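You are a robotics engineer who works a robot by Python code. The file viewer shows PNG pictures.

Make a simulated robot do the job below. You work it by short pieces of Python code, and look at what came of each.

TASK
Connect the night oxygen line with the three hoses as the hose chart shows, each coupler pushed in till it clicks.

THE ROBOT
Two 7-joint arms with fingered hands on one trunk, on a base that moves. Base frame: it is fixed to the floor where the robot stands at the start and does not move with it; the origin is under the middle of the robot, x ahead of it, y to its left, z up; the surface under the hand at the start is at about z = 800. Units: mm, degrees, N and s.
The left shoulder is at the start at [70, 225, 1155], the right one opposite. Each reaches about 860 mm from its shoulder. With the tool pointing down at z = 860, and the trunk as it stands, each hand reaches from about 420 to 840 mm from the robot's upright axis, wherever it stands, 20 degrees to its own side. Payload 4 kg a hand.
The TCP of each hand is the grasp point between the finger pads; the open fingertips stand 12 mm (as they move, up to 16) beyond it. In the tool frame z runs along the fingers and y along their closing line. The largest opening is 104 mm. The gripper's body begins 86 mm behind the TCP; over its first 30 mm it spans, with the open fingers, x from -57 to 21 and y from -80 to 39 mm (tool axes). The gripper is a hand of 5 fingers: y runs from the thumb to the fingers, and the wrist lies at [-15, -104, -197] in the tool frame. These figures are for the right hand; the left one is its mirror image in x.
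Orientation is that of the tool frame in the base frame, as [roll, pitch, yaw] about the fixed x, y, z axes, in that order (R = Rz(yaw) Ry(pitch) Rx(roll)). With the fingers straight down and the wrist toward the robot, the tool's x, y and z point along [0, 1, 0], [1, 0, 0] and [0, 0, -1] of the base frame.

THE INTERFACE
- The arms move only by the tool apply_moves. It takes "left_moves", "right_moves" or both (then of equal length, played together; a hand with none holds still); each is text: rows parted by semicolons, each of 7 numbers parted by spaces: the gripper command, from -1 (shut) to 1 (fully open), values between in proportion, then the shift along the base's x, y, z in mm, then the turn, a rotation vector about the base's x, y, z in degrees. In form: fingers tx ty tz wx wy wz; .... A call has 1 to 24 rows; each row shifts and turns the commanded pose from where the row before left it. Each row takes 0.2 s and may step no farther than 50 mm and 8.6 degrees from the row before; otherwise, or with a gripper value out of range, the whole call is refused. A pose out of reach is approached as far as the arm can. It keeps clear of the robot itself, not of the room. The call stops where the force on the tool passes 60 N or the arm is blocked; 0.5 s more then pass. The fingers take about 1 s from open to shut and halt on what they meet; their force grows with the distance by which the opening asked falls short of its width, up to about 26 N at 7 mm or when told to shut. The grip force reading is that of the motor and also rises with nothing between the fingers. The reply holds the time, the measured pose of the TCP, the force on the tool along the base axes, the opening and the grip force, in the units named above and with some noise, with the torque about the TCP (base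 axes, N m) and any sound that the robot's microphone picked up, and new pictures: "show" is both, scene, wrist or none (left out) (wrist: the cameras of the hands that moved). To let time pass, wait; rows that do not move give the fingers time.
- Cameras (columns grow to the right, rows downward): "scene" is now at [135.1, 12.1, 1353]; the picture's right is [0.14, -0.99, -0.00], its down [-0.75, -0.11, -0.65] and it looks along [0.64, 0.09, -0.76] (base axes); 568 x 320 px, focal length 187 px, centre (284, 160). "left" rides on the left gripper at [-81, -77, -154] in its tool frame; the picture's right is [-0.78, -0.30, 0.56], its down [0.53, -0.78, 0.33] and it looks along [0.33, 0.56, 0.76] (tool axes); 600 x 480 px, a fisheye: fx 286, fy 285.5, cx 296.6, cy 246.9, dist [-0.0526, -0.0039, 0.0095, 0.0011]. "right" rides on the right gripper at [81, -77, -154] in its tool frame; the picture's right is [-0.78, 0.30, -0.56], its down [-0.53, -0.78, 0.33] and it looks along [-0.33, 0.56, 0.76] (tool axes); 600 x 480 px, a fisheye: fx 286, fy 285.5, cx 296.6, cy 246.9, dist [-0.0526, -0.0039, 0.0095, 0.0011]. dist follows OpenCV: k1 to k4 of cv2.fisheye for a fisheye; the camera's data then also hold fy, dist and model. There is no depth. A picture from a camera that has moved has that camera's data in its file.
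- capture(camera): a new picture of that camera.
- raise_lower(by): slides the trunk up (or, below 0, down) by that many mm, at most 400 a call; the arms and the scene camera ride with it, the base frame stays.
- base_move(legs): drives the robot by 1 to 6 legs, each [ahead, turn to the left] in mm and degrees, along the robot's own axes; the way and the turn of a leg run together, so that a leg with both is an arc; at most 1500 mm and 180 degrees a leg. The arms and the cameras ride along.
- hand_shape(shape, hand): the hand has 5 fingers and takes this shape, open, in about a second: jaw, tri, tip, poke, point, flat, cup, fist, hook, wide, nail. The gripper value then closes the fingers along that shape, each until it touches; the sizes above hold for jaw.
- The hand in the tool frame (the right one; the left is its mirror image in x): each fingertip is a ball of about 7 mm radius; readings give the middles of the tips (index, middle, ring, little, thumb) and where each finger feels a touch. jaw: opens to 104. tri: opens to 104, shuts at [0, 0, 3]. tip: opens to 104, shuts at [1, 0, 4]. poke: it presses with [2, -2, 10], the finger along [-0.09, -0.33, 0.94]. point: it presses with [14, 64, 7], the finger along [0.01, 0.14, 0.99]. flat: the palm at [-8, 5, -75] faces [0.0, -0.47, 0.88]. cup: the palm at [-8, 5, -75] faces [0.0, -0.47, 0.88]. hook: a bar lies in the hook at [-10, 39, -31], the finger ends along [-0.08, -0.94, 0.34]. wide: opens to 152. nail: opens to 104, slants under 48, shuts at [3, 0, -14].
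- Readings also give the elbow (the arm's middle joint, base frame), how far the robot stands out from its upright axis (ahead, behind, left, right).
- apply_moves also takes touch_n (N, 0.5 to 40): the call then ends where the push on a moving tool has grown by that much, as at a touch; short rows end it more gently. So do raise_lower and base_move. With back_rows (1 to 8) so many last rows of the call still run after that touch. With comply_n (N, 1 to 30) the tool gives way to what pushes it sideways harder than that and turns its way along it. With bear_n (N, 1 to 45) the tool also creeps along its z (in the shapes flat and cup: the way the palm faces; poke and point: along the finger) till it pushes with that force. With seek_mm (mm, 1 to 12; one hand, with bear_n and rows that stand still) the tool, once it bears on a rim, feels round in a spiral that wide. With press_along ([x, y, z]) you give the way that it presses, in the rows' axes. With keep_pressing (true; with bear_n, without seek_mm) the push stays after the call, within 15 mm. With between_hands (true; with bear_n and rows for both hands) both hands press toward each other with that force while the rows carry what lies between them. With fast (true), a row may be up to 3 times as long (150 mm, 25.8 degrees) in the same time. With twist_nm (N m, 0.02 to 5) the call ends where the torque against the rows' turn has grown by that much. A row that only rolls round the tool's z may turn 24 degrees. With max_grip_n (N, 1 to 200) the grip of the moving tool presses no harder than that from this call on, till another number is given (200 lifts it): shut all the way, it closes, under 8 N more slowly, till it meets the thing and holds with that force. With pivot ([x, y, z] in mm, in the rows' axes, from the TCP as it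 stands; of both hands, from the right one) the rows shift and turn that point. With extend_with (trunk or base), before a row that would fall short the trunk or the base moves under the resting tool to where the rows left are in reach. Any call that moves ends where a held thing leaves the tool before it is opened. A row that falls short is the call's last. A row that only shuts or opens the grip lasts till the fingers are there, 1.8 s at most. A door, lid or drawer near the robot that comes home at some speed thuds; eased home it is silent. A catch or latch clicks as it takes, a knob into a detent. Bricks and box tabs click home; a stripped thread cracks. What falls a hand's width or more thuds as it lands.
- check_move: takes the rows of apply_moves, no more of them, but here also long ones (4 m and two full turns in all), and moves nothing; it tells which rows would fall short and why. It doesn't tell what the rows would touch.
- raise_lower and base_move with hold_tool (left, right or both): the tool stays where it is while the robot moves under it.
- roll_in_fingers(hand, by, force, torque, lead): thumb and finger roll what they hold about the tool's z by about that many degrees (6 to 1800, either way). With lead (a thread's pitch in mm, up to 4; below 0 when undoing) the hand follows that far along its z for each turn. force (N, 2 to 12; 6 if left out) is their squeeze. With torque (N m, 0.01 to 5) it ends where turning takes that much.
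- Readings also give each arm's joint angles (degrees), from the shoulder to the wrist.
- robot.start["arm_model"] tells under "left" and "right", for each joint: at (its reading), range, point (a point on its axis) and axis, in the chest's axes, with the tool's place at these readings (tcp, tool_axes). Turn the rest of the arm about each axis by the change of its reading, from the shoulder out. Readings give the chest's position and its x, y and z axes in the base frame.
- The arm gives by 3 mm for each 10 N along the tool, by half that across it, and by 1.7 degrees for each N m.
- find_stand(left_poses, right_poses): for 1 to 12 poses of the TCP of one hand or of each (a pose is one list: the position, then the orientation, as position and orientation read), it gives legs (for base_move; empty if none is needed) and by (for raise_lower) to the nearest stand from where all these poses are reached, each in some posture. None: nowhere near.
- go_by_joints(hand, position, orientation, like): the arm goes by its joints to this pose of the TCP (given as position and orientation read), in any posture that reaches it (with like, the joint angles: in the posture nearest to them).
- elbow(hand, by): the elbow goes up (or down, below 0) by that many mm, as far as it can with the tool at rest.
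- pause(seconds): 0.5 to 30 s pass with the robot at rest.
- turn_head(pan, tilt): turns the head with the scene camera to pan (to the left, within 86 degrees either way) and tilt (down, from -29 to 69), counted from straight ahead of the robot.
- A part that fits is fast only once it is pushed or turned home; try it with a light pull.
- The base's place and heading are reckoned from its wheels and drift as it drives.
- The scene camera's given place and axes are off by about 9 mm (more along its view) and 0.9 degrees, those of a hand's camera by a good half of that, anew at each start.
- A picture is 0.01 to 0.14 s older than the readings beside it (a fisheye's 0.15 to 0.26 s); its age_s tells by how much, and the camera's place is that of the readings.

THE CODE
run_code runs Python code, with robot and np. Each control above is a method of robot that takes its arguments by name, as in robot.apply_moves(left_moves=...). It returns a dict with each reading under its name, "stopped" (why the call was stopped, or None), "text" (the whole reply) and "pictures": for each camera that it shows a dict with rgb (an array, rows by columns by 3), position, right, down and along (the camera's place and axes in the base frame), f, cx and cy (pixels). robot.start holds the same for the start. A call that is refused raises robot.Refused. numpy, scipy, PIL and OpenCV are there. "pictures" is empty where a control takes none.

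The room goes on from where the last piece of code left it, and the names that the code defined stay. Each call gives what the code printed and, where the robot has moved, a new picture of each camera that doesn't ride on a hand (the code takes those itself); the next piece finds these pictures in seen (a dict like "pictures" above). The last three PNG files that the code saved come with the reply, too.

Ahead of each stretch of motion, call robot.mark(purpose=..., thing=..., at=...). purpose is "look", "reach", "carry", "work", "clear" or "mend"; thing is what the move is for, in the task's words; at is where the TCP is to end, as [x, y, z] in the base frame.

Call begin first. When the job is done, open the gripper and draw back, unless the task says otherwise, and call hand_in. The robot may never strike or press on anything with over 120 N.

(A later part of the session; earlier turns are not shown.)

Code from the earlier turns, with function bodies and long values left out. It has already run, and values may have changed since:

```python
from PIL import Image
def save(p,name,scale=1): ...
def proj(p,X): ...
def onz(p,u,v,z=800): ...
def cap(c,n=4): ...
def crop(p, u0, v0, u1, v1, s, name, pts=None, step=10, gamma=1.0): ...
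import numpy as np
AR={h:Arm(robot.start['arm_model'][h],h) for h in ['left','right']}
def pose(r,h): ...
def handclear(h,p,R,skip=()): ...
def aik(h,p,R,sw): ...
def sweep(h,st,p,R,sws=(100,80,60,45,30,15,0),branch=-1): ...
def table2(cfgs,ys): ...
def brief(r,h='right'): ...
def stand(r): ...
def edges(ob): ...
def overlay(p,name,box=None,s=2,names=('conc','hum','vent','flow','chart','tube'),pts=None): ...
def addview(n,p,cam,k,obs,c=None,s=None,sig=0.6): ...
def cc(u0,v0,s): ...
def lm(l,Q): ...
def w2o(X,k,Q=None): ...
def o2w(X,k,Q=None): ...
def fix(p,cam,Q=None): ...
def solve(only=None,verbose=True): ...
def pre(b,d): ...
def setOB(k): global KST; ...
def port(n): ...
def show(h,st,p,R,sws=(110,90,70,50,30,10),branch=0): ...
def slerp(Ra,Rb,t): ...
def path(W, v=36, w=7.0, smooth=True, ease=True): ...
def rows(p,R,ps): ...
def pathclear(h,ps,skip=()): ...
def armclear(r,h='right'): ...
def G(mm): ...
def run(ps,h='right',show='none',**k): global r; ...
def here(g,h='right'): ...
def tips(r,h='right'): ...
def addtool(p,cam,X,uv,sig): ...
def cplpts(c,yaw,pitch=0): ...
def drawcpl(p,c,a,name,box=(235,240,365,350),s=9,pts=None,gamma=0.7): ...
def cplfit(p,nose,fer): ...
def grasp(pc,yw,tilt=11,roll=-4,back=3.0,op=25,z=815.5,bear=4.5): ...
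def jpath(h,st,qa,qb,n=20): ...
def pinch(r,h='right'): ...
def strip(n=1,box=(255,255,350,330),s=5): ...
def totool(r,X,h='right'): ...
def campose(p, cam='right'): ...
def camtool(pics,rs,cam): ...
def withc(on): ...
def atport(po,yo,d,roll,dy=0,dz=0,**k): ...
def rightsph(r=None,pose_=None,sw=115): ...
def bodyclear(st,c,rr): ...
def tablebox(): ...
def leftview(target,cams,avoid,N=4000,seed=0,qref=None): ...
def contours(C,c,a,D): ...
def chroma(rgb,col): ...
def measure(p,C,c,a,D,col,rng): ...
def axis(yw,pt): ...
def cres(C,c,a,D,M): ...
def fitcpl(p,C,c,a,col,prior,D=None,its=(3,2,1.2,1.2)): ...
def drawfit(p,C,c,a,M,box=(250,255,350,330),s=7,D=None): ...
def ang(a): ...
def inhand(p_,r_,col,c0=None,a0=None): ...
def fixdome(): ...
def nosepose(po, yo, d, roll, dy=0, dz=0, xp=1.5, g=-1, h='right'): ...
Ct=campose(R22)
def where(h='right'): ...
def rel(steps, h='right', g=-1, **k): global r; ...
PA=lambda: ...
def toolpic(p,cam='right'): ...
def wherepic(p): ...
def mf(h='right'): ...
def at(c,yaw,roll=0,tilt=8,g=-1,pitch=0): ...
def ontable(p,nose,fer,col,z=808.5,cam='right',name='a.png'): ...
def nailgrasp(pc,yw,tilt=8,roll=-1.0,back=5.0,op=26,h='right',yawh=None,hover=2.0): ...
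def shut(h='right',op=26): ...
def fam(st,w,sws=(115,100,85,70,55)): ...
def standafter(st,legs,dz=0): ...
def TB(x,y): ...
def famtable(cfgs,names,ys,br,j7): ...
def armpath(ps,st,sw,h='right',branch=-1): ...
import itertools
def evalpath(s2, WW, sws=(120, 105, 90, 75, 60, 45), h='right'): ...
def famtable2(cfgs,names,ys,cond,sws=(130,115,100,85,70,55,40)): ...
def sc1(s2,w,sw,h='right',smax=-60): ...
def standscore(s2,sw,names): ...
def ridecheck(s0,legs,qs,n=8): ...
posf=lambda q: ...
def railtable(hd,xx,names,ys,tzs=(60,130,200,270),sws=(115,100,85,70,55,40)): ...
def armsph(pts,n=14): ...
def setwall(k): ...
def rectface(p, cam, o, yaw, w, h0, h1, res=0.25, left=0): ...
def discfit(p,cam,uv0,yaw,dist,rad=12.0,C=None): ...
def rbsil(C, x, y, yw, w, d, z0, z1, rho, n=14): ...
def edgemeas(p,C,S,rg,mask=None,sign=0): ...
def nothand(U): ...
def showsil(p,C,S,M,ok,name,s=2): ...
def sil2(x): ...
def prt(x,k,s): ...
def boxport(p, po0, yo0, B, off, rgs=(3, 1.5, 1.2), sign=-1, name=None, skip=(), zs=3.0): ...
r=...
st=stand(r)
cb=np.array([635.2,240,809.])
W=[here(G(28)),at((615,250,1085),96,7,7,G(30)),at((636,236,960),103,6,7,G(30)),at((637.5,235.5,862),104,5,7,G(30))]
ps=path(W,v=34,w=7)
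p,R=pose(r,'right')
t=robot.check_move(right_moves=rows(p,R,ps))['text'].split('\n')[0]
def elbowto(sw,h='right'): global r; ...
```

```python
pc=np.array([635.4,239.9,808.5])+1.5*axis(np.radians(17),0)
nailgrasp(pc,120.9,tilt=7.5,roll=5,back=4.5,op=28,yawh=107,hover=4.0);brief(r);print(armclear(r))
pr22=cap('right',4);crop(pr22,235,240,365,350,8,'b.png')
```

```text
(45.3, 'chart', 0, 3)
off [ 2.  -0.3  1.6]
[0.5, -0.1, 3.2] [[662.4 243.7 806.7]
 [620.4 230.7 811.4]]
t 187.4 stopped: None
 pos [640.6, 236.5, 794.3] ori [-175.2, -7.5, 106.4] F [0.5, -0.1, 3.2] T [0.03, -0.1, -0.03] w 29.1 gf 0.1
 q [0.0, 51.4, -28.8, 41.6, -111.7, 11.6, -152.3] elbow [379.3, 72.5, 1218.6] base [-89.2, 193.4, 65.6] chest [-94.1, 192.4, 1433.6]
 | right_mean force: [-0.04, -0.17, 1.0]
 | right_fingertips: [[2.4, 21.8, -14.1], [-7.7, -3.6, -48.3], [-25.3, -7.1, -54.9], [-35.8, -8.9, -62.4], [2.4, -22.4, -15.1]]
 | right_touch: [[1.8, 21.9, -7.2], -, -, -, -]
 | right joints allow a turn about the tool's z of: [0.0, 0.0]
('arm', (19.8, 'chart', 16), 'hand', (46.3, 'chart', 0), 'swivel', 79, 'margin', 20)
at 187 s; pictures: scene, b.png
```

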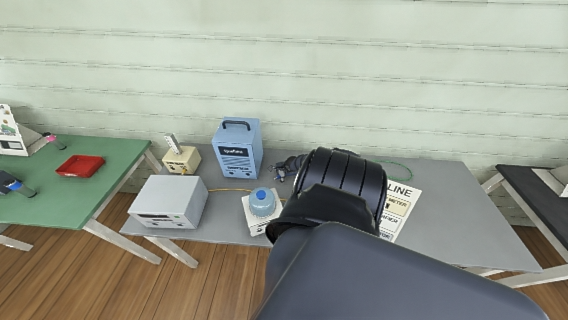

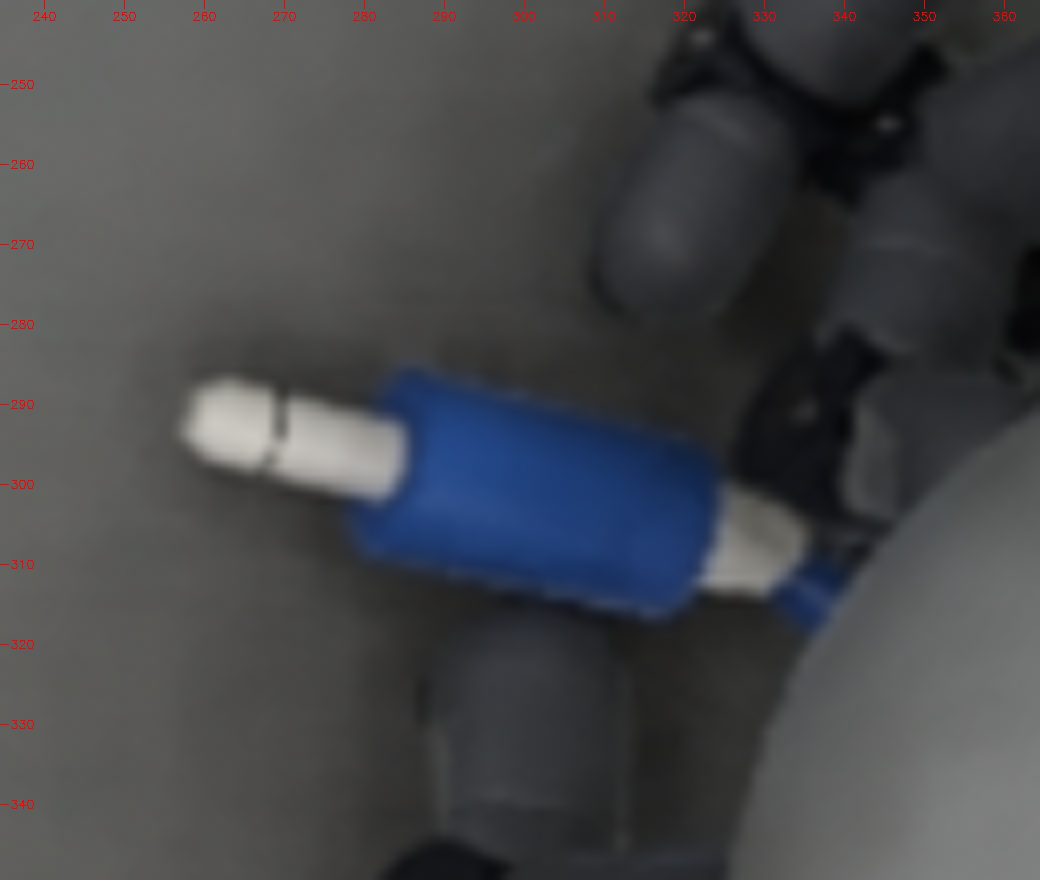

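```python
shut(op=28);print(armclear(r))
pr23=cap('right',5);c_,a_,M,e,n=inhand(pr23,r,'blue',a0=axis(np.radians(-6),np.radians(7)));print(c_,ang(a_),e,n,'pinch',pinch(r))
Image.fromarray(drawfit(pr23,Ct,c_,a_,M,box=(245,250,355,335),s=9)).save('b.png')
```

```text
t 189.5 stopped: None
 pos [640.7, 236.6, 793.4] ori [-175.1, -7.4, 106.5] F [-0.3, 0.1, 2.8] T [0.05, 0.0, -0.03] w 11.0 gf 6.6
 q [0.0, 51.4, -28.9, 41.6, -111.8, 11.6, -152.1] elbow [375.0, 74.1, 1219.7] base [-89.2, 193.4, 65.6] chest [-94.0, 192.3, 1433.5]
 | right_mean force: [0.47, 0.18, 2.49]
 | right_fingertips: [[3.7, 11.0, -14.9], [-7.7, -3.1, -54.6], [-25.0, -7.4, -61.9], [-35.5, -7.6, -68.2], [3.2, -14.2, -15.8]]
 | right_touch: [[3.5, 8.3, -13.4], -, -, -, [3.1, -8.8, -13.8]]
 | right joints allow a turn about the tool's z of: [0.0, 0.0]
[[651.9 241.9 807.7]
 [628.1 233.9 810.6]]
('arm', (19.6, 'chart', 16), 'hand', (46.9, 'chart', 0), 'swivel', 79, 'margin', 20)
[  8.4  -2.3 -15.2] [-9.1  5.8] 0.11009550817625967 76 pinch [  3.5  -1.6 -15.4]
at 190 s; pictures: scene, b.png
```

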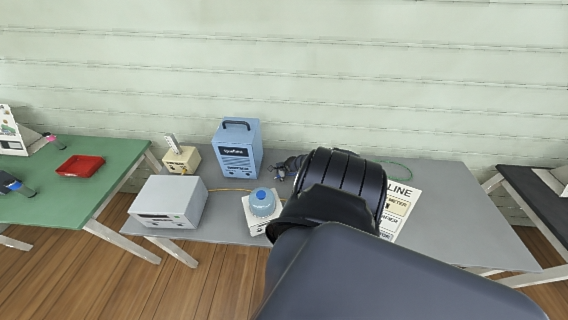

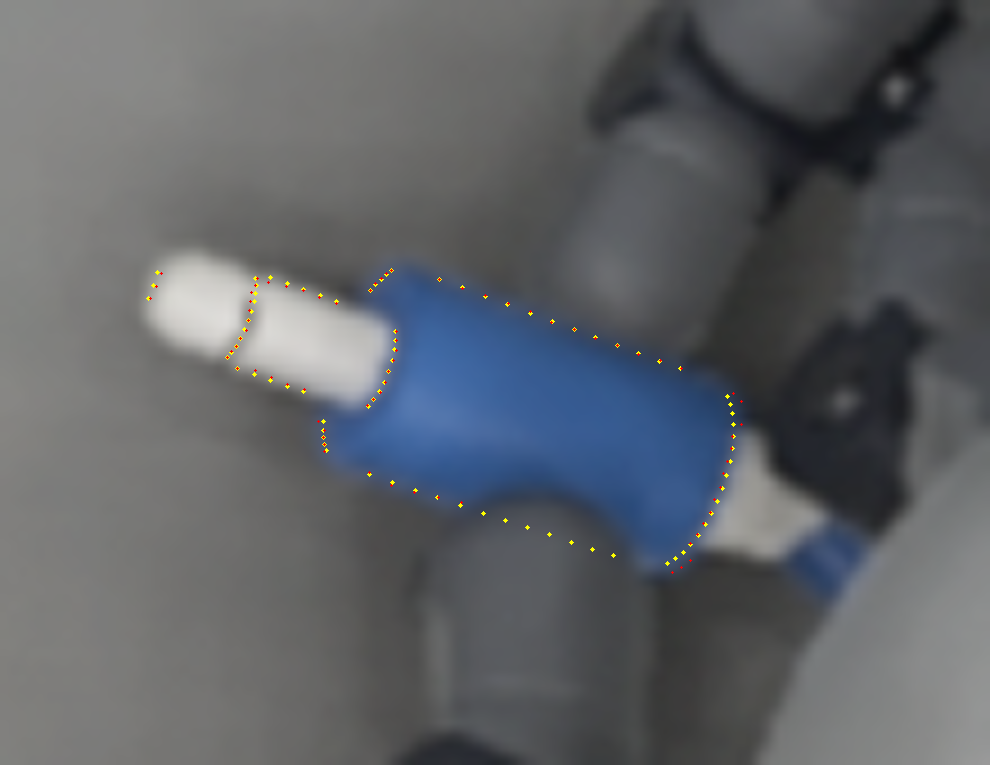

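```python
withc(True);PP=pinch(r);st=stand(r);pv,yv=port('ventR');print(pv,yv)
p,R=pose(r,'right')
W=[here(-1),(p+[0,0,30],R,-1),at((615,238,930),95,10,6),at((505,222,1000),72,16,4),at((400,185,990),55,18,4),at((290,190,945),40,18,6),at((222,320,900),20,22,8),at((232,480,885),5,28,8),at((235,640,870),-3,30,8)]
ps=path(W,v=36,w=7);print(len(ps))
for i,w in enumerate(ps): print(i,w[0].round(),handclear('right',*w[:2])[:2],' | '.join('%d m%d c%d %s'%(o[0],o[1],o[2],o[3].round().astype(int).tolist()) for o in sweep('right',st,*w[:2],sws=(100,80),branch=1)))
print(robot.check_move(right_moves=rows(p,R,ps[:24]))['text'].split('\n')[0])
```

```text
[357.4 672.2 844.6] -3.237645448570021
29
0 [641. 237. 810.] (46.8, 'chart') 100 m13 c20 [-7, 46, -3, 48, -125, 21, -158] | 80 m28 c21 [-4, 53, -24, 48, -121, 14, -144]
1 [634. 236. 844.] (51.5, 'chart') 100 m27 c33 [-15, 48, 3, 60, -137, 29, -142] | 80 m29 c33 [-13, 57, -16, 60, -135, 22, -125]
2 [625. 236. 877.] (64.4, 'chart') 100 m22 c51 [-21, 50, 8, 71, -142, 38, -131] | 80 m24 c53 [-21, 61, -9, 71, -139, 30, -115]
3 [610. 235. 907.] (73.2, 'chart') 100 m19 c74 [-26, 51, 13, 81, -144, 46, -122] | 80 m23 c77 [-29, 63, -1, 81, -141, 38, -106]
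4 [587. 232. 931.] (74.8, 'hum') 100 m17 c98 [-32, 51, 17, 90, -146, 54, -113] | 80 m21 c101 [-37, 64, 7, 90, -142, 46, -98]
5 [561. 229. 948.] (70.0, 'chart') 100 m16 c121 [-36, 50, 20, 97, -148, 61, -105] | 80 m20 c122 [-44, 64, 13, 97, -143, 52, -89]
6 [531. 225. 966.] (56.6, 'chart') 100 m15 c147 [-41, 50, 23, 105, -148, 68, -96] | 80 m15 c148 [-51, 64, 19, 105, -143, 59, -81]
7 [501. 218. 978.] (40.6, 'chart') 100 m14 c169 [-45, 48, 25, 112, -149, 74, -88] | 80 m9 c170 [-56, 63, 23, 112, -144, 64, -73]
8 [469. 209. 981.] (37.4, 'dome3') 100 m13 c188 [-48, 46, 26, 118, -151, 78, -81] | 80 m6 c188 [-59, 61, 24, 118, -146, 68, -65]
9 [439. 199. 979.] (35.0, 'dome3') 100 m10 c191 [-50, 43, 25, 122, -154, 80, -75] | 80 m4 c193 [-61, 58, 22, 122, -149, 71, -59]
10 [406. 191. 974.] (34.5, 'dome3') 100 m6 c192 [-52, 39, 23, 126, -157, 82, -68] | 80 m4 c195 [-62, 55, 19, 126, -153, 74, -51]
11 [373. 187. 965.] (32.4, 'dome3') 100 m1 c191 [-53, 37, 18, 129, -162, 83, -60] | 80 m5 c192 [-60, 54, 13, 129, -158, 77, -42]
12 [340. 188. 951.] (45.8, 'dome3') 100 m-3 c190 [-53, 36, 11, 131, -168, 84, -50] | 80 m0 c190 [-56, 53, 3, 131, -163, 80, -32]
13 [308. 193. 938.] (43.9, 'hum') 100 m-8 c192 [-52, 38, 1, 131, -172, 86, -38] | 80 m-2 c191 [-50, 55, -10, 131, -167, 82, -20]
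14 [285. 205. 927.] (49.6, 'hum') 100 m-8 c190 [-46, 44, -11, 130, -172, 88, -23] | 80 m-2 c188 [-36, 61, -29, 130, -166, 84, -4]
15 [267. 230. 916.] (53.7, 'hum') 100 m-2 c181 [-29, 54, -33, 128, -167, 89, -2] | 80 m3 c182 [-2, 66, -66, 128, -160, 84, 16]
16 [251. 261. 906.] (56.2, 'hum') 100 m4 c173 [-4, 58, -60, 125, -160, 89, 16] | 80 m11 c177 [30, 61, -100, 125, -153, 81, 32]
17 [236. 291. 896.] (60.7, 'hum') 100 m10 c170 [17, 55, -81, 121, -153, 87, 29] | 80 m17 c170 [45, 53, -115, 121, -146, 78, 44]
18 [225. 322. 888.] (61.4, 'hum') 100 m16 c161 [28, 50, -91, 117, -148, 85, 37] | 80 m23 c165 [52, 46, -120, 117, -140, 75, 51]
19 [222. 352. 883.] (57.3, 'hum') 100 m20 c154 [33, 47, -93, 113, -144, 84, 41] | 80 m26 c162 [54, 42, -120, 113, -136, 73, 54]
20 [224. 387. 879.] (60.5, 'hum') 100 m23 c148 [36, 43, -93, 108, -140, 82, 42] | 80 m28 c162 [56, 39, -119, 108, -132, 71, 54]
21 [226. 422. 876.] (66.5, 'hum') 100 m27 c146 [39, 40, -93, 103, -137, 81, 43] | 80 m29 c165 [58, 36, -117, 103, -128, 69, 54]
22 [228. 458. 873.] (76.5, 'hum') 100 m30 c147 [42, 36, -92, 97, -134, 79, 43] | 80 m31 c171 [59, 33, -116, 97, -124, 67, 53]
23 [230. 490. 870.] (94.9, 'hum') 100 m32 c151 [44, 33, -92, 91, -131, 78, 43] | 80 m32 c180 [60, 30, -115, 91, -120, 66, 52]
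24 [231. 525. 867.] (121.5, 'hum') 100 m35 c159 [46, 29, -92, 84, -128, 76, 42] | 80 m33 c191 [60, 26, -114, 84, -116, 65, 49]
25 [232. 561. 864.] (105.1, 'vent') 100 m38 c169 [48, 24, -92, 76, -126, 75, 40] | 80 m34 c187 [61, 21, -113, 76, -112, 64, 46]
26 [233. 597. 860.] (90.9, 'vent') 100 m41 c177 [50, 18, -91, 66, -123, 73, 37] | 80 m35 c178 [61, 16, -112, 66, -108, 63, 42]
27 [234. 632. 857.] (87.8, 'vent') 100 m34 c173 [52, 12, -91, 54, -120, 71, 33] | 80 m33 c174 [61, 10, -111, 54, -103, 63, 36]
28 [234. 647. 856.] (88.3, 'vent') 100 m31 c173 [52, 9, -91, 48, -118, 70, 31] | 80 m30 c174 [60, 7, -111, 48, -101, 63, 34]
every row is in reach
at 190 s; pictures: scene
```

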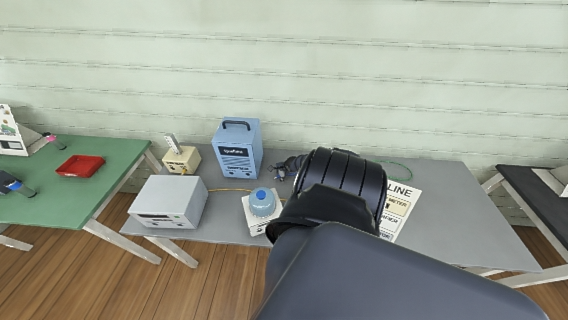

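```python
for c in [(505,222,1000),(400,185,990),(290,190,945),(240,270,910),(222,350,900)]:
    res=[]
    for yw,ro,ti in itertools.product((20,40,60,80),(10,20,30,40),(0,10,20)):
        w=at(c,yw,ro,ti);o=sweep('right',st,*w[:2],sws=(95,80),branch=1);hc=handclear('right',*w[:2])[0]
        if o: res.append((round(min(min(a[1] for a in o),hc*0.6)),yw,ro,ti,round(hc)))
    print(c,sorted(res,reverse=True)[:8])
```

```text
(505, 222, 1000) [(22, 20, 20, 0, 49), (19, 40, 10, 0, 43), (19, 20, 10, 10, 45), (18, 20, 20, 10, 48), (17, 40, 20, 0, 46), (17, 20, 10, 0, 46), (15, 80, 40, 0, 50), (13, 60, 20, 0, 41)]
(400, 185, 990) [(15, 20, 10, 0, 35), (9, 20, 20, 0, 39), (8, 40, 10, 0, 41), (8, 20, 20, 10, 38), (8, 20, 10, 10, 35), (6, 40, 20, 0, 42), (3, 60, 20, 0, 36), (3, 40, 20, 10, 44)]
(290, 190, 945) [(13, 20, 10, 0, 52), (8, 20, 30, 0, 52), (7, 80, 40, 0, 40), (7, 20, 20, 0, 52), (6, 80, 30, 0, 44), (6, 60, 30, 0, 54), (6, 60, 10, 20, 59), (6, 40, 30, 0, 53)]
(240, 270, 910) [(25, 20, 10, 0, 66), (23, 20, 10, 10, 65), (19, 40, 10, 0, 67), (19, 20, 20, 0, 66), (16, 80, 40, 0, 38), (16, 20, 10, 20, 65), (13, 60, 40, 0, 48), (12, 40, 10, 10, 66)]
(222, 350, 900) [(31, 20, 20, 0, 61), (27, 20, 10, 0, 60), (24, 40, 20, 0, 60), (24, 40, 10, 0, 63), (24, 20, 20, 10, 60), (24, 20, 10, 10, 60), (21, 60, 10, 0, 52), (21, 20, 30, 0, 61)]
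at 190 s; pictures: none, as the robot has not moved
```

```python
p,R=pose(r,'right')
robot.mark(purpose='carry',thing='blue hose coupler to ventilator OXYGEN',at=(pv-[40,0,14]).round().tolist())
run([(p+[0,0,6],R,-1),(p+[0,0,15],R,-1),(p+[-1,0,28],R,-1)],max_grip_n=13);print(r['right_width'],r['right_finger_force'],r['right_joint angles'])
W=[here(-1),at((612,238,930),90,8,4),at((505,222,1000),50,12,0),at((400,185,990),26,10,0),at((300,188,950),20,10,0)]
ps=path(W,v=32,w=7.5);print(len(ps),pathclear('right',ps),[a[3][0][0] for a in armpath(ps,st,90,branch=1)])
p,R=pose(r,'right');t=robot.check_move(right_moves=rows(p,R,ps))['text'].split('\n')[0];print(t)
if r['right_width']>8 and t.startswith('every'):
    run(ps);brief(r);print(armclear(r))
    robot.capture(camera='right');pr24=cap('right',4);save(pr24,'b.png',2)
```

```text
8.6 12.4 [-7.5, 55.0, -21.5, 52.7, -127.4, 16.1, -136.1]
17 (32.9, 'dome3', 15, 11) [28, 19, 16, 14, 13, 13, 15, 17, 18, 19, 19, 19, 18, 17, 16, 15, 15]
every row is in reach
t 194.6 stopped: None
 pos [295.3, 187.0, 934.7] ori [-169.9, 0.1, 20.1] F [-0.3, 0.5, -0.9] T [-0.02, -0.02, 0.0] w 8.5 gf 13.2
 q [-30.7, 58.3, -25.0, 127.2, -150.3, 96.8, 2.8] elbow [362.5, -21.2, 1269.2] base [-89.2, 193.4, 65.6] chest [-92.8, 192.7, 1433.4]
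 | right_fingertips: [[3.3, 9.9, -14.3], [-7.5, -2.3, -57.9], [-25.2, -4.6, -65.5], [-36.6, -6.6, -69.9], [3.2, -14.2, -15.8]]
 | right_touch: [[1.5, 5.8, -12.4], -, -, -, [3.0, -8.1, -14.0]]
 | right joints allow a turn about the tool's z of: [220.0, -20.0]
('arm', (169.8, 'dome', 19), 'hand', (48.5, 'hum', 20), 'swivel', 92, 'margin', 14)
at 195 s; pictures: scene, b.png
```

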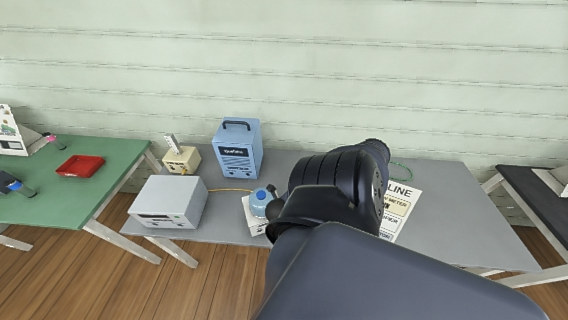

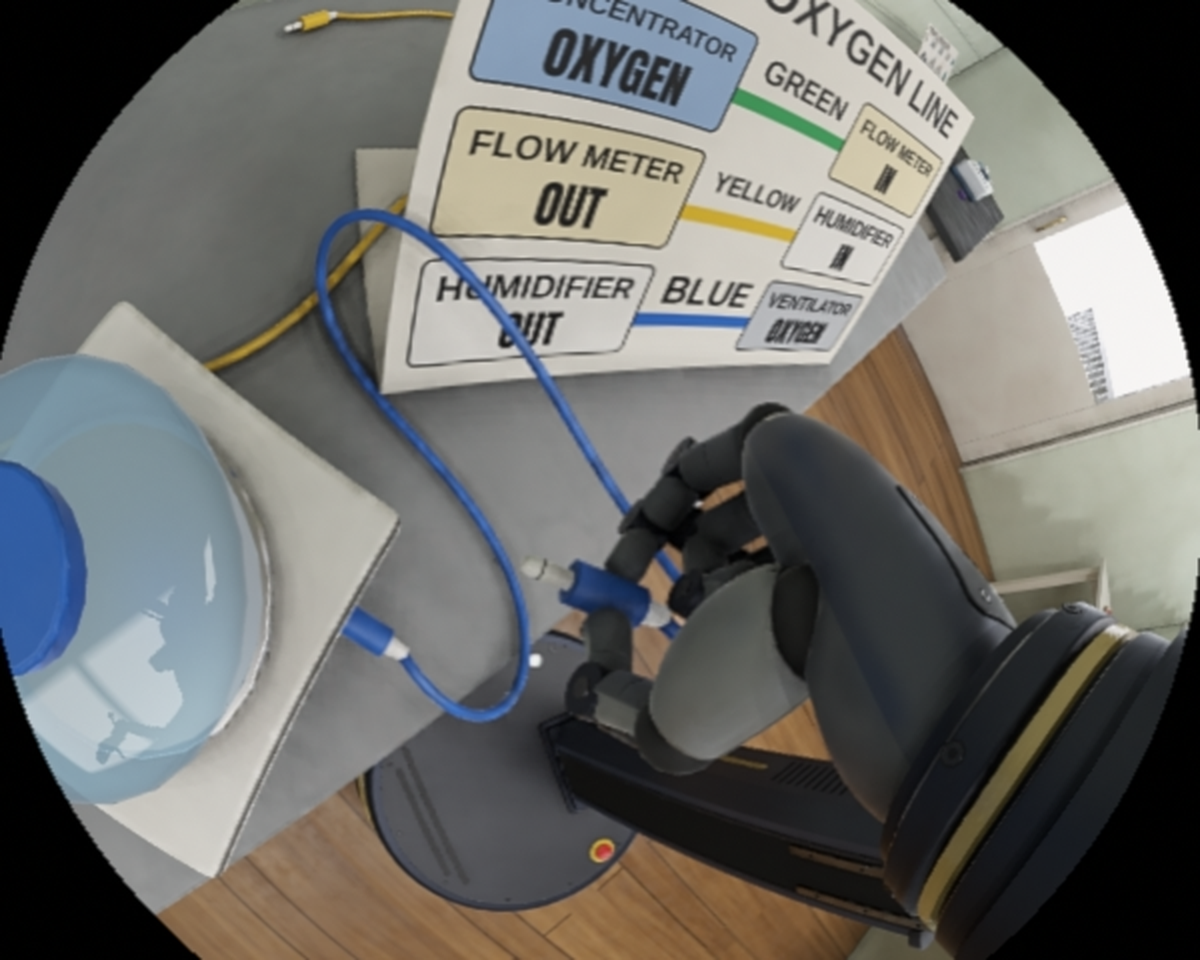

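```python
c_,a_,M,e,n=inhand(pr24,r,'blue',c0=c_,a0=axis(np.radians(-4),np.radians(7)));print(c_,ang(a_),e,n);AX=a_.copy();NOSE=c_+28.9*a_;PP=pinch(r)
po,yo=pv.copy(),yv
W=[here(-1),at((240,265,915),20,12,2),at((222,360,900),16,18,4),at((230,500,885),6,26,8),nosepose(po,yo,85,30,dz=18)]
ps=path(W,v=32,w=7);print(len(ps),pathclear('right',ps),[a[3][0][0] for a in armpath(ps,st,90,branch=1)])
for tz in (280,200,140):
    print(tz);show('right',(*st[:3],tz),*nosepose(po,yo,-18,30)[:2],sws=(100,85),branch=1)
p,R=pose(r,'right');t=robot.check_move(right_moves=rows(p,R,ps))['text'].split('\n')[0];print(t)
if t.startswith('every'):
    run(ps);brief(r);print(armclear(r));where()
    robot.capture(camera='right');pr25=cap('right',6);overlay(fix(pr25,'right'),'b.png',s=2,names=('vent',),pts=[po])
```

```text
[  6.6  -1.1 -11.1] [-6.3  8.6] 0.20886987964807738 71
18 (49.0, 'hum', 20, 0) [16, 20, 22, 25, 28, 31, 35, 36, 38, 39, 41, 42, 44, 43, 38, 32, 24, 17]
280
200
   sw 100 margin 35 clear 87.7 [  59.   12.  -83.   37. -113.   74.   18.]
   sw 85 margin 35 clear 88.5 [  63.   12.  -99.   37. -100.   69.   19.]
140
   sw 100 margin 33 clear 85.3 [  63.   19.  -82.   52. -113.   82.   24.]
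   sw 85 margin 40 clear 86.5 [  69.   19.  -98.   52. -100.   75.   26.]
every row is in reach
t 198.7 stopped: None
 pos [240.0, 684.3, 848.5] ori [-149.8, -5.7, -12.8] F [-0.5, 0.4, -0.1] T [-0.02, 0.0, 0.0] w 8.6 gf 13.6
 q [50.1, -6.3, -65.7, 18.7, -134.1, 69.2, 17.2] elbow [198.0, 415.8, 1230.7] base [-89.2, 193.4, 65.6] chest [-92.3, 191.8, 1433.4]
 | right_fingertips: [[3.3, 9.9, -14.3], [-7.5, -2.3, -57.9], [-25.2, -4.6, -65.5], [-36.6, -6.6, -69.9], [1.8, -14.7, -14.6]]
 | right_touch: [[1.8, 5.9, -11.7], -, -, -, [2.9, -8.6, -14.0]]
 | right joints allow a turn about the tool's z of: [190.0, -130.0]
('arm', (167.1, 'vent', 19), 'hand', (80.0, 'vent', 18), 'swivel', 125, 'margin', 17)
nose in port frame [-84.3  -0.   15.4] axis [0.1 1.3] F [-0.5  0.4 -0.1]
at 200 s; pictures: scene, b.png
```

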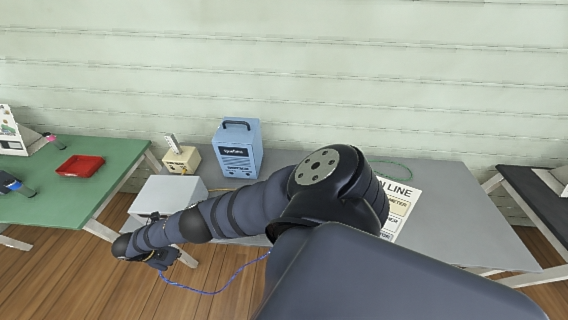

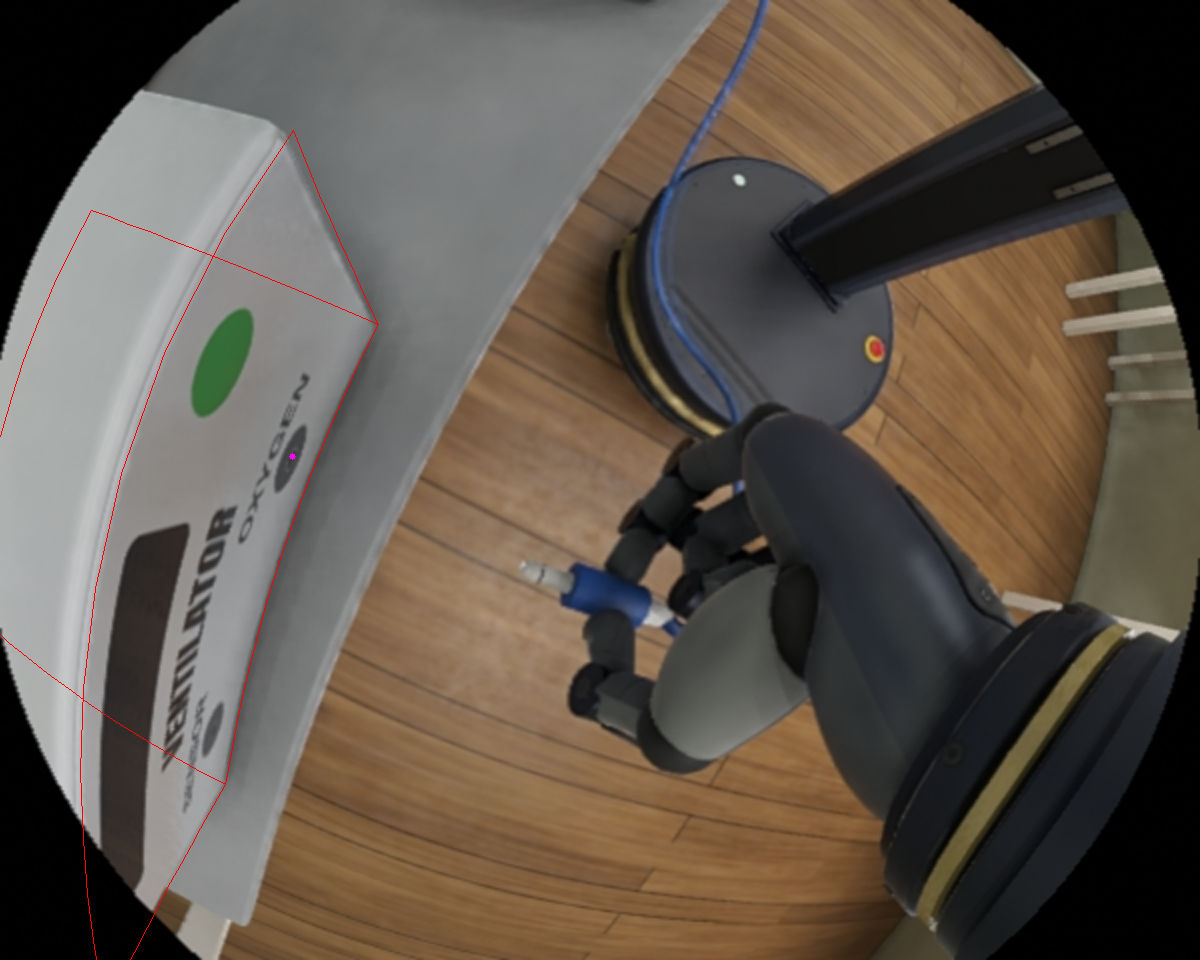

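```python
r=robot.raise_lower(by=-125,hold_tool='right');brief(r);print(armclear(r));where()
robot.capture(camera='right');pr26=cap('right',8)
for P_ in (pr25,pr26):
    C=fix(P_,'right');g=proj(C,[port('ventR')[0],port('ventL')[0]])
    uR,XR,e=discfit(P_,'right',g[0]+[-0.7,1.0],yo,np.linalg.norm(po-C['position']));uL,XL,e2=discfit(P_,'right',g[1]+[-0.7,0.5],yo,np.linalg.norm(port('ventL')[0]-C['position']))
    A=onz(C,*uR,845);B=onz(C,*uL,845);print(uR,uL,XR,XL,round(e,2),round(e2,2));print('   ',A,B,np.linalg.norm(A-B),ang(B-A)[0]-90)
overlay(C,'b.png',s=2,names=('vent',),pts=[A,B])
c_,a_,M,e,n=inhand(pr26,r,'blue',c0=c_,a0=a_);print(c_,ang(a_),e,n,pinch(r),c_+28.9*a_)
Image.fromarray(drawfit(pr26,Ct,c_,a_,M,box=(245,250,355,335),s=9)).save('c.png')
withc(False)
for ro in (20,30,38): print(ro,[handclear('right',*nosepose(po,yo,d,ro)[:2]) for d in (-17,-21)],fam(stand(r),nosepose(po,yo,-17,ro),sws=(110,95,80)))
```

```text
t 202.4 stopped: None
 pos [240.5, 684.8, 848.5] ori [-149.7, -5.8, -13.0] F [0.4, 0.3, -0.8] T [0.03, -0.01, 0.02] w 8.6 gf 13.2
 q [53.7, 10.5, -68.2, 59.1, -128.6, 91.4, 32.9] elbow [289.6, 391.2, 1119.6] base [-89.2, 193.4, 65.6] chest [-93.2, 193.0, 1309.6]
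 | right_fingertips: [[3.9, 10.3, -14.3], [-7.5, -2.3, -57.9], [-25.2, -4.6, -65.5], [-36.6, -6.6, -69.9], [1.8, -14.7, -14.6]]
 | right_touch: [[3.2, 5.9, -11.7], -, -, -, [3.6, -9.3, -13.7]]
('arm', (110.2, 'dome', 5), 'hand', (80.1, 'vent', 18), 'swivel', 120, 'margin', 24)
nose in port frame [-83.9   0.4  15.4] axis [-0.   1.4] F [ 0.4  0.3 -0.8]
[144.7 229.1] [106.  364.5] [357.6 673.2 844.8] [364.4 784.2 844.2] 0.01 0.1
    [357.6 673.2 845. ] [364.2 783.7 845. ] 110.68220304726243 -3.4000000000000057
[145.  228.7] [106.1 364.3] [357.8 673.1 844.5] [364.4 783.8 844.5] 0.09 0.1
    [357.7 673.  845. ] [364.3 783.5 845. ] 110.61089206114293 -3.4000000000000057
[  7.1  -1.1 -10.2] [-1.8  6.3] 0.19998336810240375 65 [  2.9  -2.2 -14.4] [35.8 -2.  -7.1]
20 [(3.5, 'vent', 13), (-0.5, 'vent', 13)] 110:m25/c84/J7 11 95:m25/c84/J7 12 80:m25/c85/J7 13
30 [(3.6, 'vent', 13), (-0.4, 'vent', 13)] 110:m31/c85/J7 21 95:m37/c86/J7 24 80:m40/c87/J7 25
38 [(3.6, 'vent', 13), (-0.4, 'vent', 13)] 110:m37/c83/J7 26 95:m43/c84/J7 30 80:m43/c85/J7 32
at 205 s; pictures: scene, b.png, c.png
```

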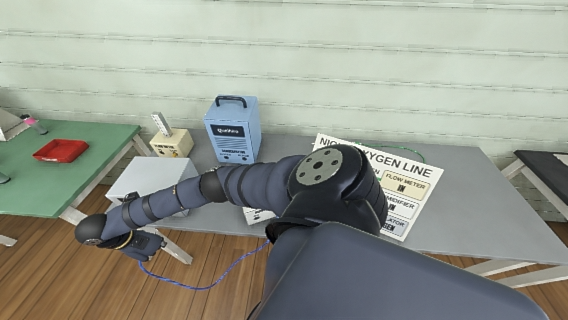

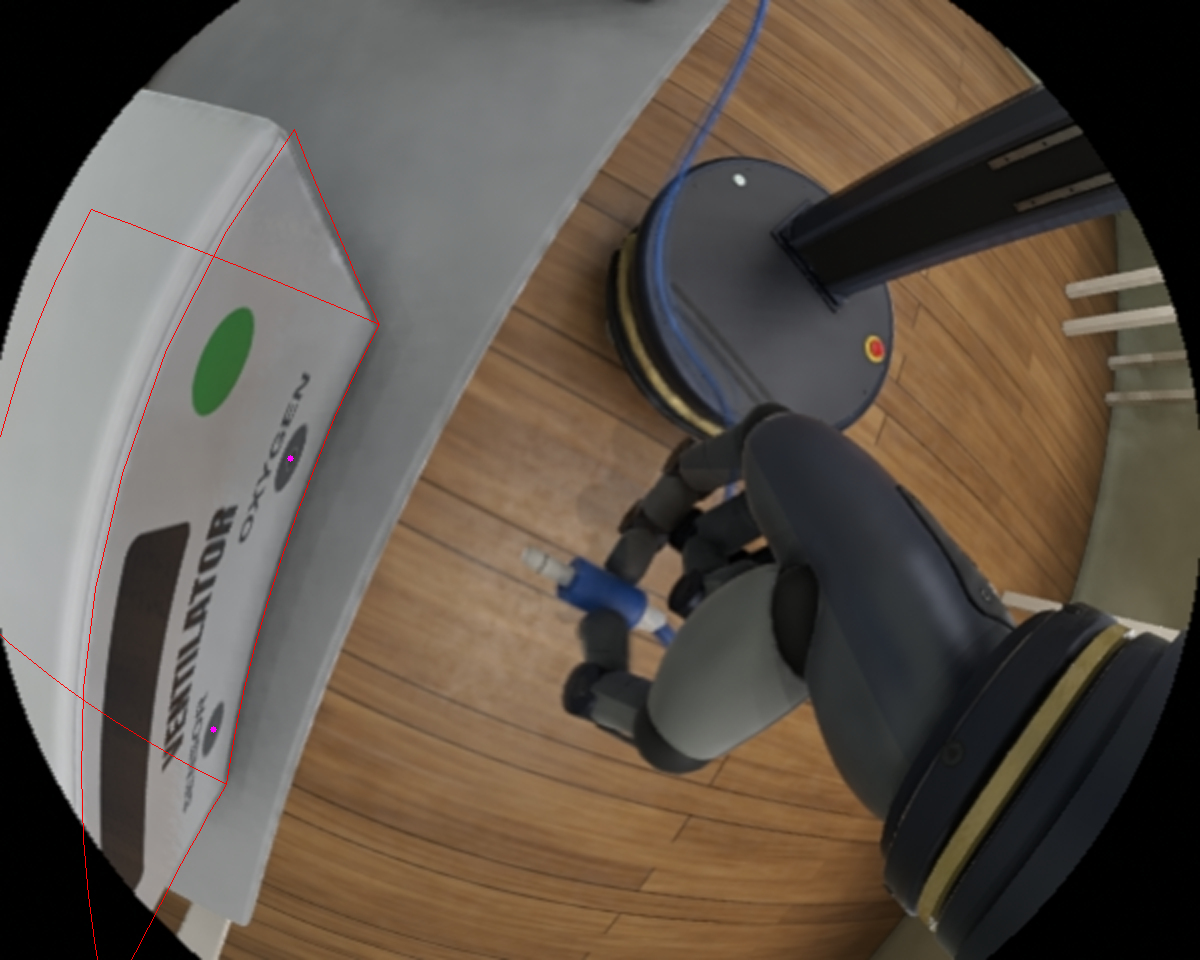

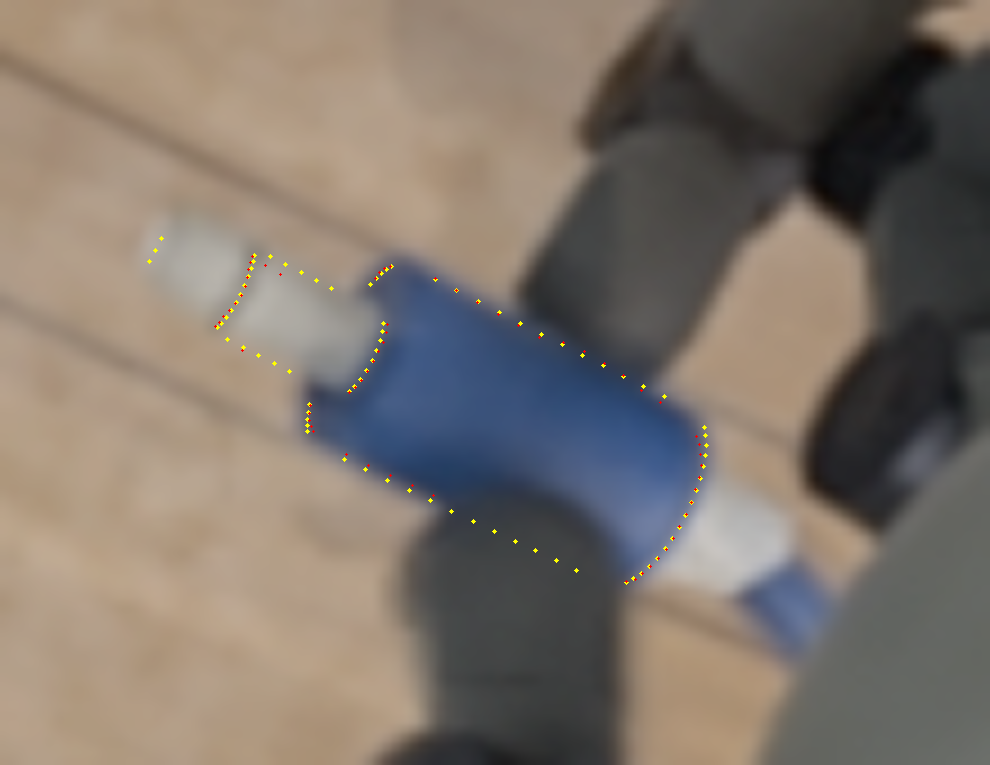

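```python
po=np.array([357.5,673.1,845.7]);yo=-3.4;NOSE=np.array([36.3,-2.4,-8.4]);AX=axis(np.radians(-2),np.radians(6.8))
withc(True)
ps=path([here(-1),nosepose(po,yo,30,32,dz=2,xp=0.5),nosepose(po,yo,5,32,xp=0.5)],v=14,w=5);print(pathclear('right',ps),len(ps))
run(ps,max_grip_n=8);brief(r);where();print(armclear(r))
robot.capture(camera='right');pr27=cap('right',3);print(wherepic(pr27));overlay(fix(pr27,'right'),'a.png',s=2,names=('vent',),pts=[po])
c_,a_,M,e,n=inhand(pr27,r,'blue',c0=c_,a0=a_);print(c_,ang(a_),e,n,pinch(r),c_+28.9*a_)
Image.fromarray(drawfit(pr27,Ct,c_,a_,M,box=(245,250,355,335),s=9)).save('c.png')
```

```text
(6.5, 'vent', 20, 6) 7
t 207.3 stopped: None
 pos [318.2, 680.4, 834.4] ori [-147.9, -5.6, -8.7] F [-0.2, -0.1, -0.5] T [-0.03, -0.02, 0.0] w 9.2 gf 4.1
 q [54.1, 17.1, -68.2, 56.1, -127.2, 85.2, 20.7] elbow [323.9, 368.8, 1127.6] base [-89.2, 193.4, 65.6] chest [-93.2, 192.8, 1309.6]
 | right_fingertips: [[2.8, 10.7, -14.9], [-8.0, -2.9, -55.0], [-24.5, -4.9, -63.1], [-37.1, -7.1, -67.4], [3.1, -15.1, -14.1]]
 | right_touch: [[2.7, 5.8, -13.5], -, -, -, [2.4, -9.1, -13.6]]
 | right joints allow a turn about the tool's z of: [190.0, -120.0]
nose in port frame [-4.7 -0.7  0.6] axis [-0.   0.9] F [-0.2 -0.1 -0.5]
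('arm', (98.3, 'cap', 5), 'hand', (6.2, 'vent', 20), 'swivel', 115, 'margin', 30)
(array([-4.4, -0.1,  1.9]), array([0. , 0.8]))
[  7.3  -2.  -12. ] [ 0.8 -3.2] 0.3594030398996736 40 [  3.   -2.2 -14.5] [ 36.2  -1.6 -13.6]
at 209 s; pictures: scene, a.png, c.png
```

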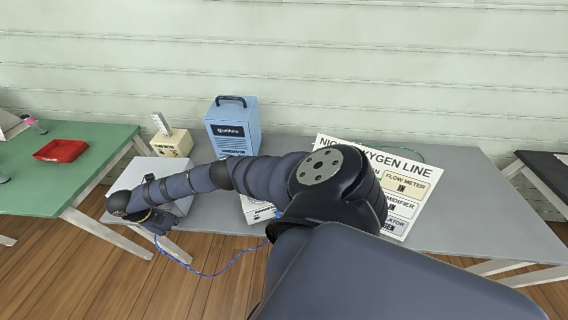

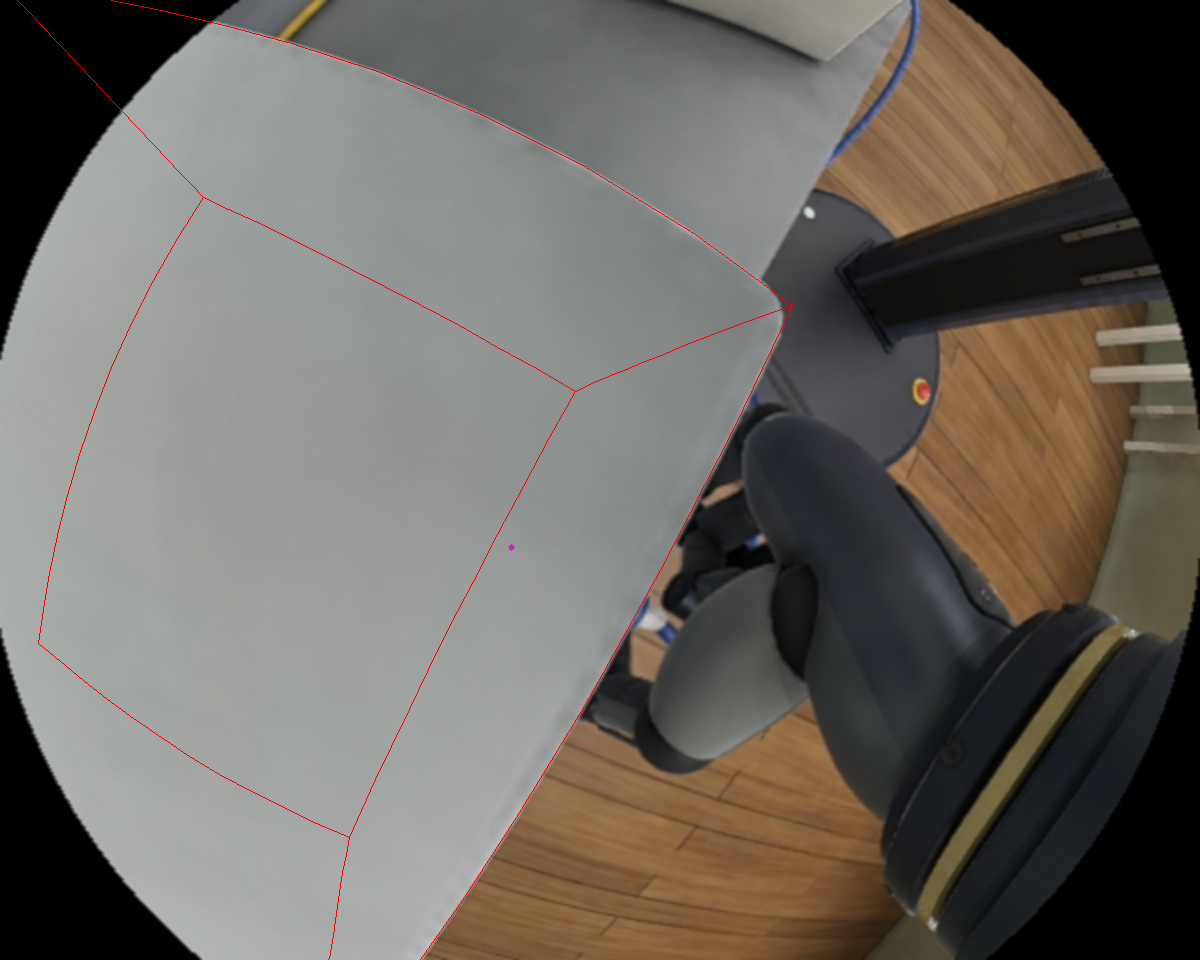

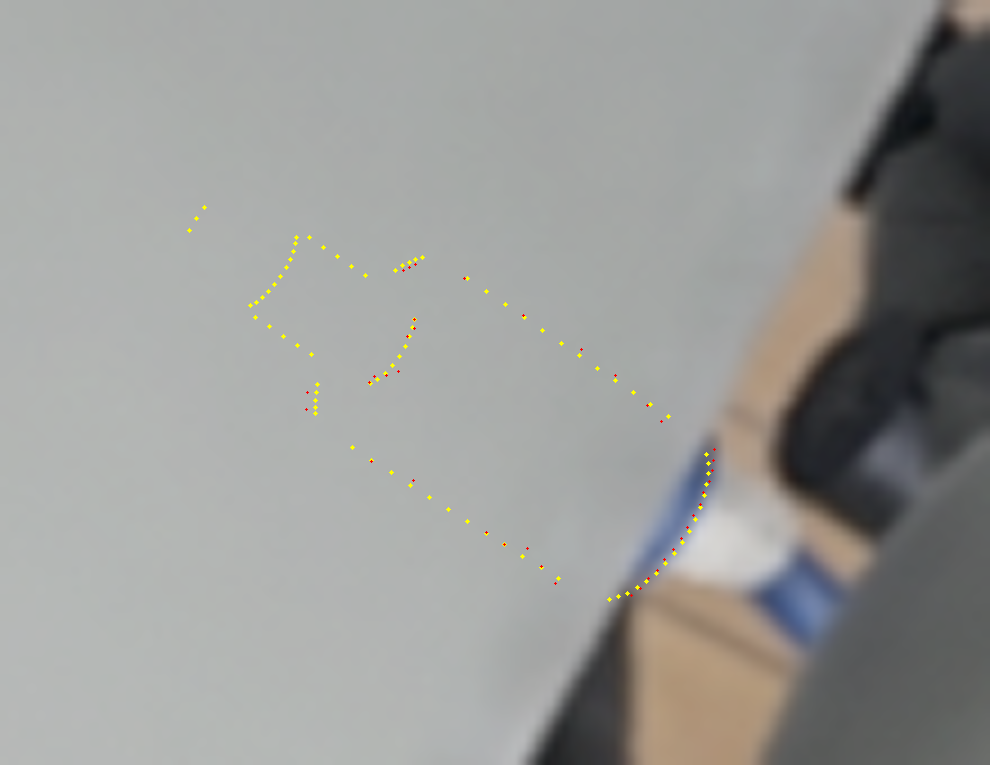

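```python
robot.mark(purpose='work',thing='push blue coupler into ventilator OXYGEN',at=nosepose(po,yo,-18,32)[0].round().tolist())
r=rel([(1.5,0.3,-0.7)]+[(1.3,0,0)]*7,touch_n=2.2);brief(r);where()
robot.capture(camera='right');pr28=cap('right',3);print(wherepic(pr28));overlay(fix(pr28,'right'),'a.png',s=2,names=('vent',),pts=[po])
```

```text
t 210.7 stopped: stopped in row 7 (right hand): the force on the tool changed by as much as was asked; the commanded pose now lies on the row's line, as far along as the tool got
 pos [325.2, 679.4, 833.6] ori [-147.8, -5.6, -8.7] F [-1.1, -0.4, 0.1] T [0.0, 0.03, 0.0] w 9.5 gf 4.6
 q [54.2, 17.5, -68.2, 55.6, -127.1, 84.8, 20.0] elbow [325.2, 368.7, 1128.0] base [-89.2, 193.4, 65.6] chest [-93.2, 193.0, 1309.6]
 | right_fingertips: [[5.1, 10.8, -14.0], [-8.0, -2.9, -55.0], [-24.5, -4.9, -63.1], [-37.1, -7.1, -67.4], [2.2, -14.5, -14.9]]
 | right_touch: [[2.9, 6.8, -12.3], -, -, -, [2.7, -8.0, -13.8]]
 | right joints allow a turn about the tool's z of: [190.0, -120.0]
 | stopped in row 7 (right hand): the force on the tool changed by as much as was asked; the commanded pose now lies on the row's line, as far along as the tool got
nose in port frame [ 2.3 -1.3 -0.2] axis [0.  0.9] F [-1.1 -0.5  0.1]
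(array([ 1.6, -0.1,  0.4]), array([0. , 0.9]))
at 211 s; pictures: scene, a.png
```

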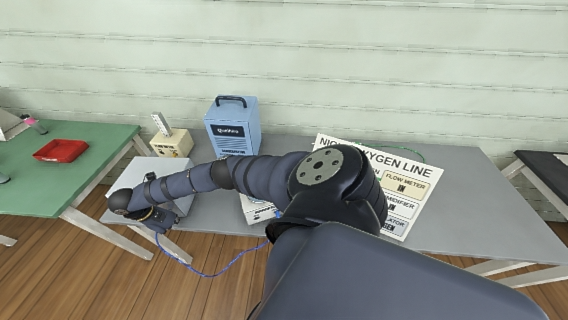

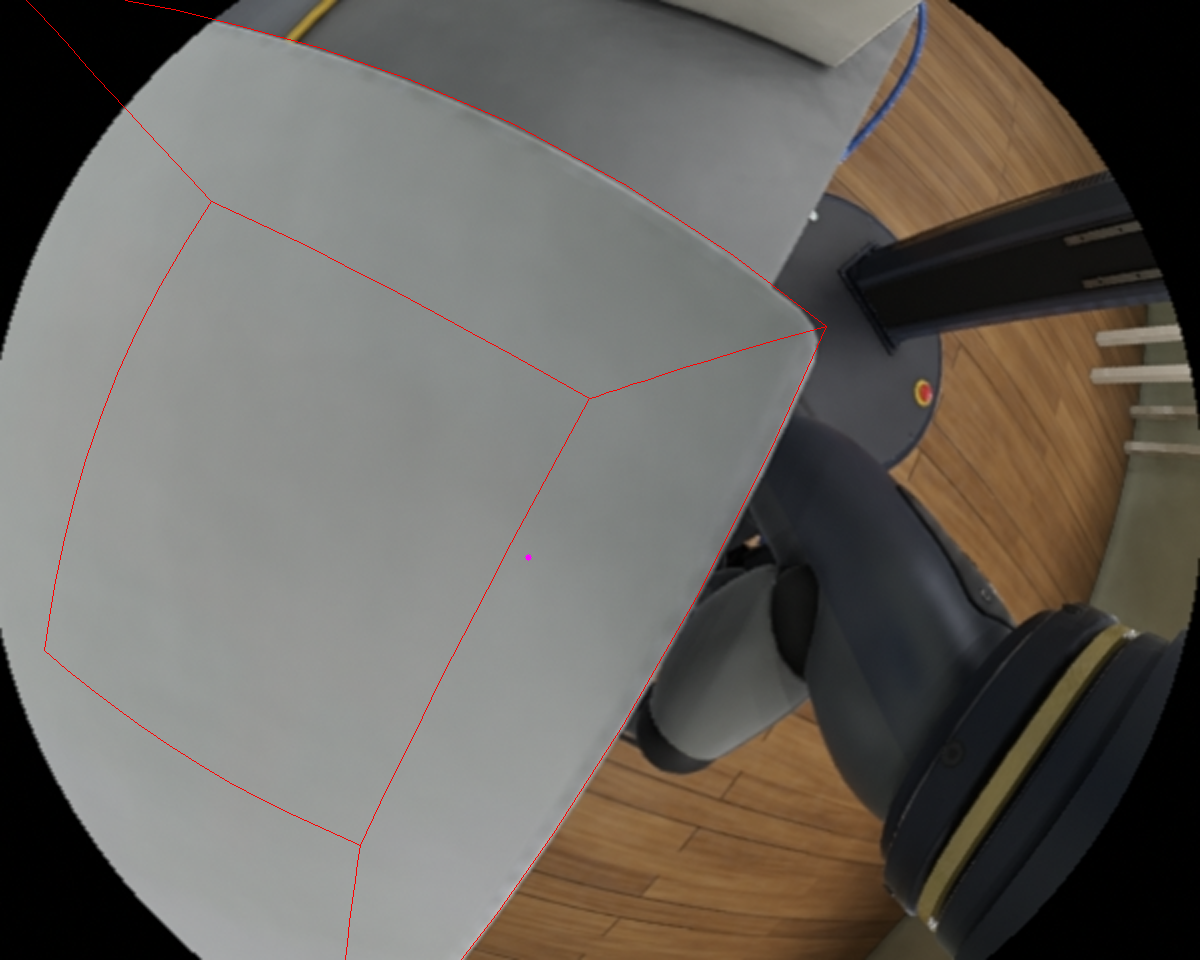

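```python
pl29=cap('left',10);CL=fix(pl29,'left');u=proj(CL,po)[0];print(u,np.linalg.norm(CL['position']-po),CL['position'])
u0=int(np.clip(u[0]-45,0,510));v0=int(np.clip(u[1]-45,0,390));crop(pl29,u0,v0,u0+90,v0+90,10,'b.png',gamma=0.7)
F=np.mean([robot.capture(camera='scene')['right_force'] for i in range(12)],0) if 'right_force' in robot.capture(camera='scene') else None;print(F)
```

```text
[532.3 196.6] 702.5668120315136 [  -4.6  641.2 1446.9]
None
at 211 s; pictures: b.png
```

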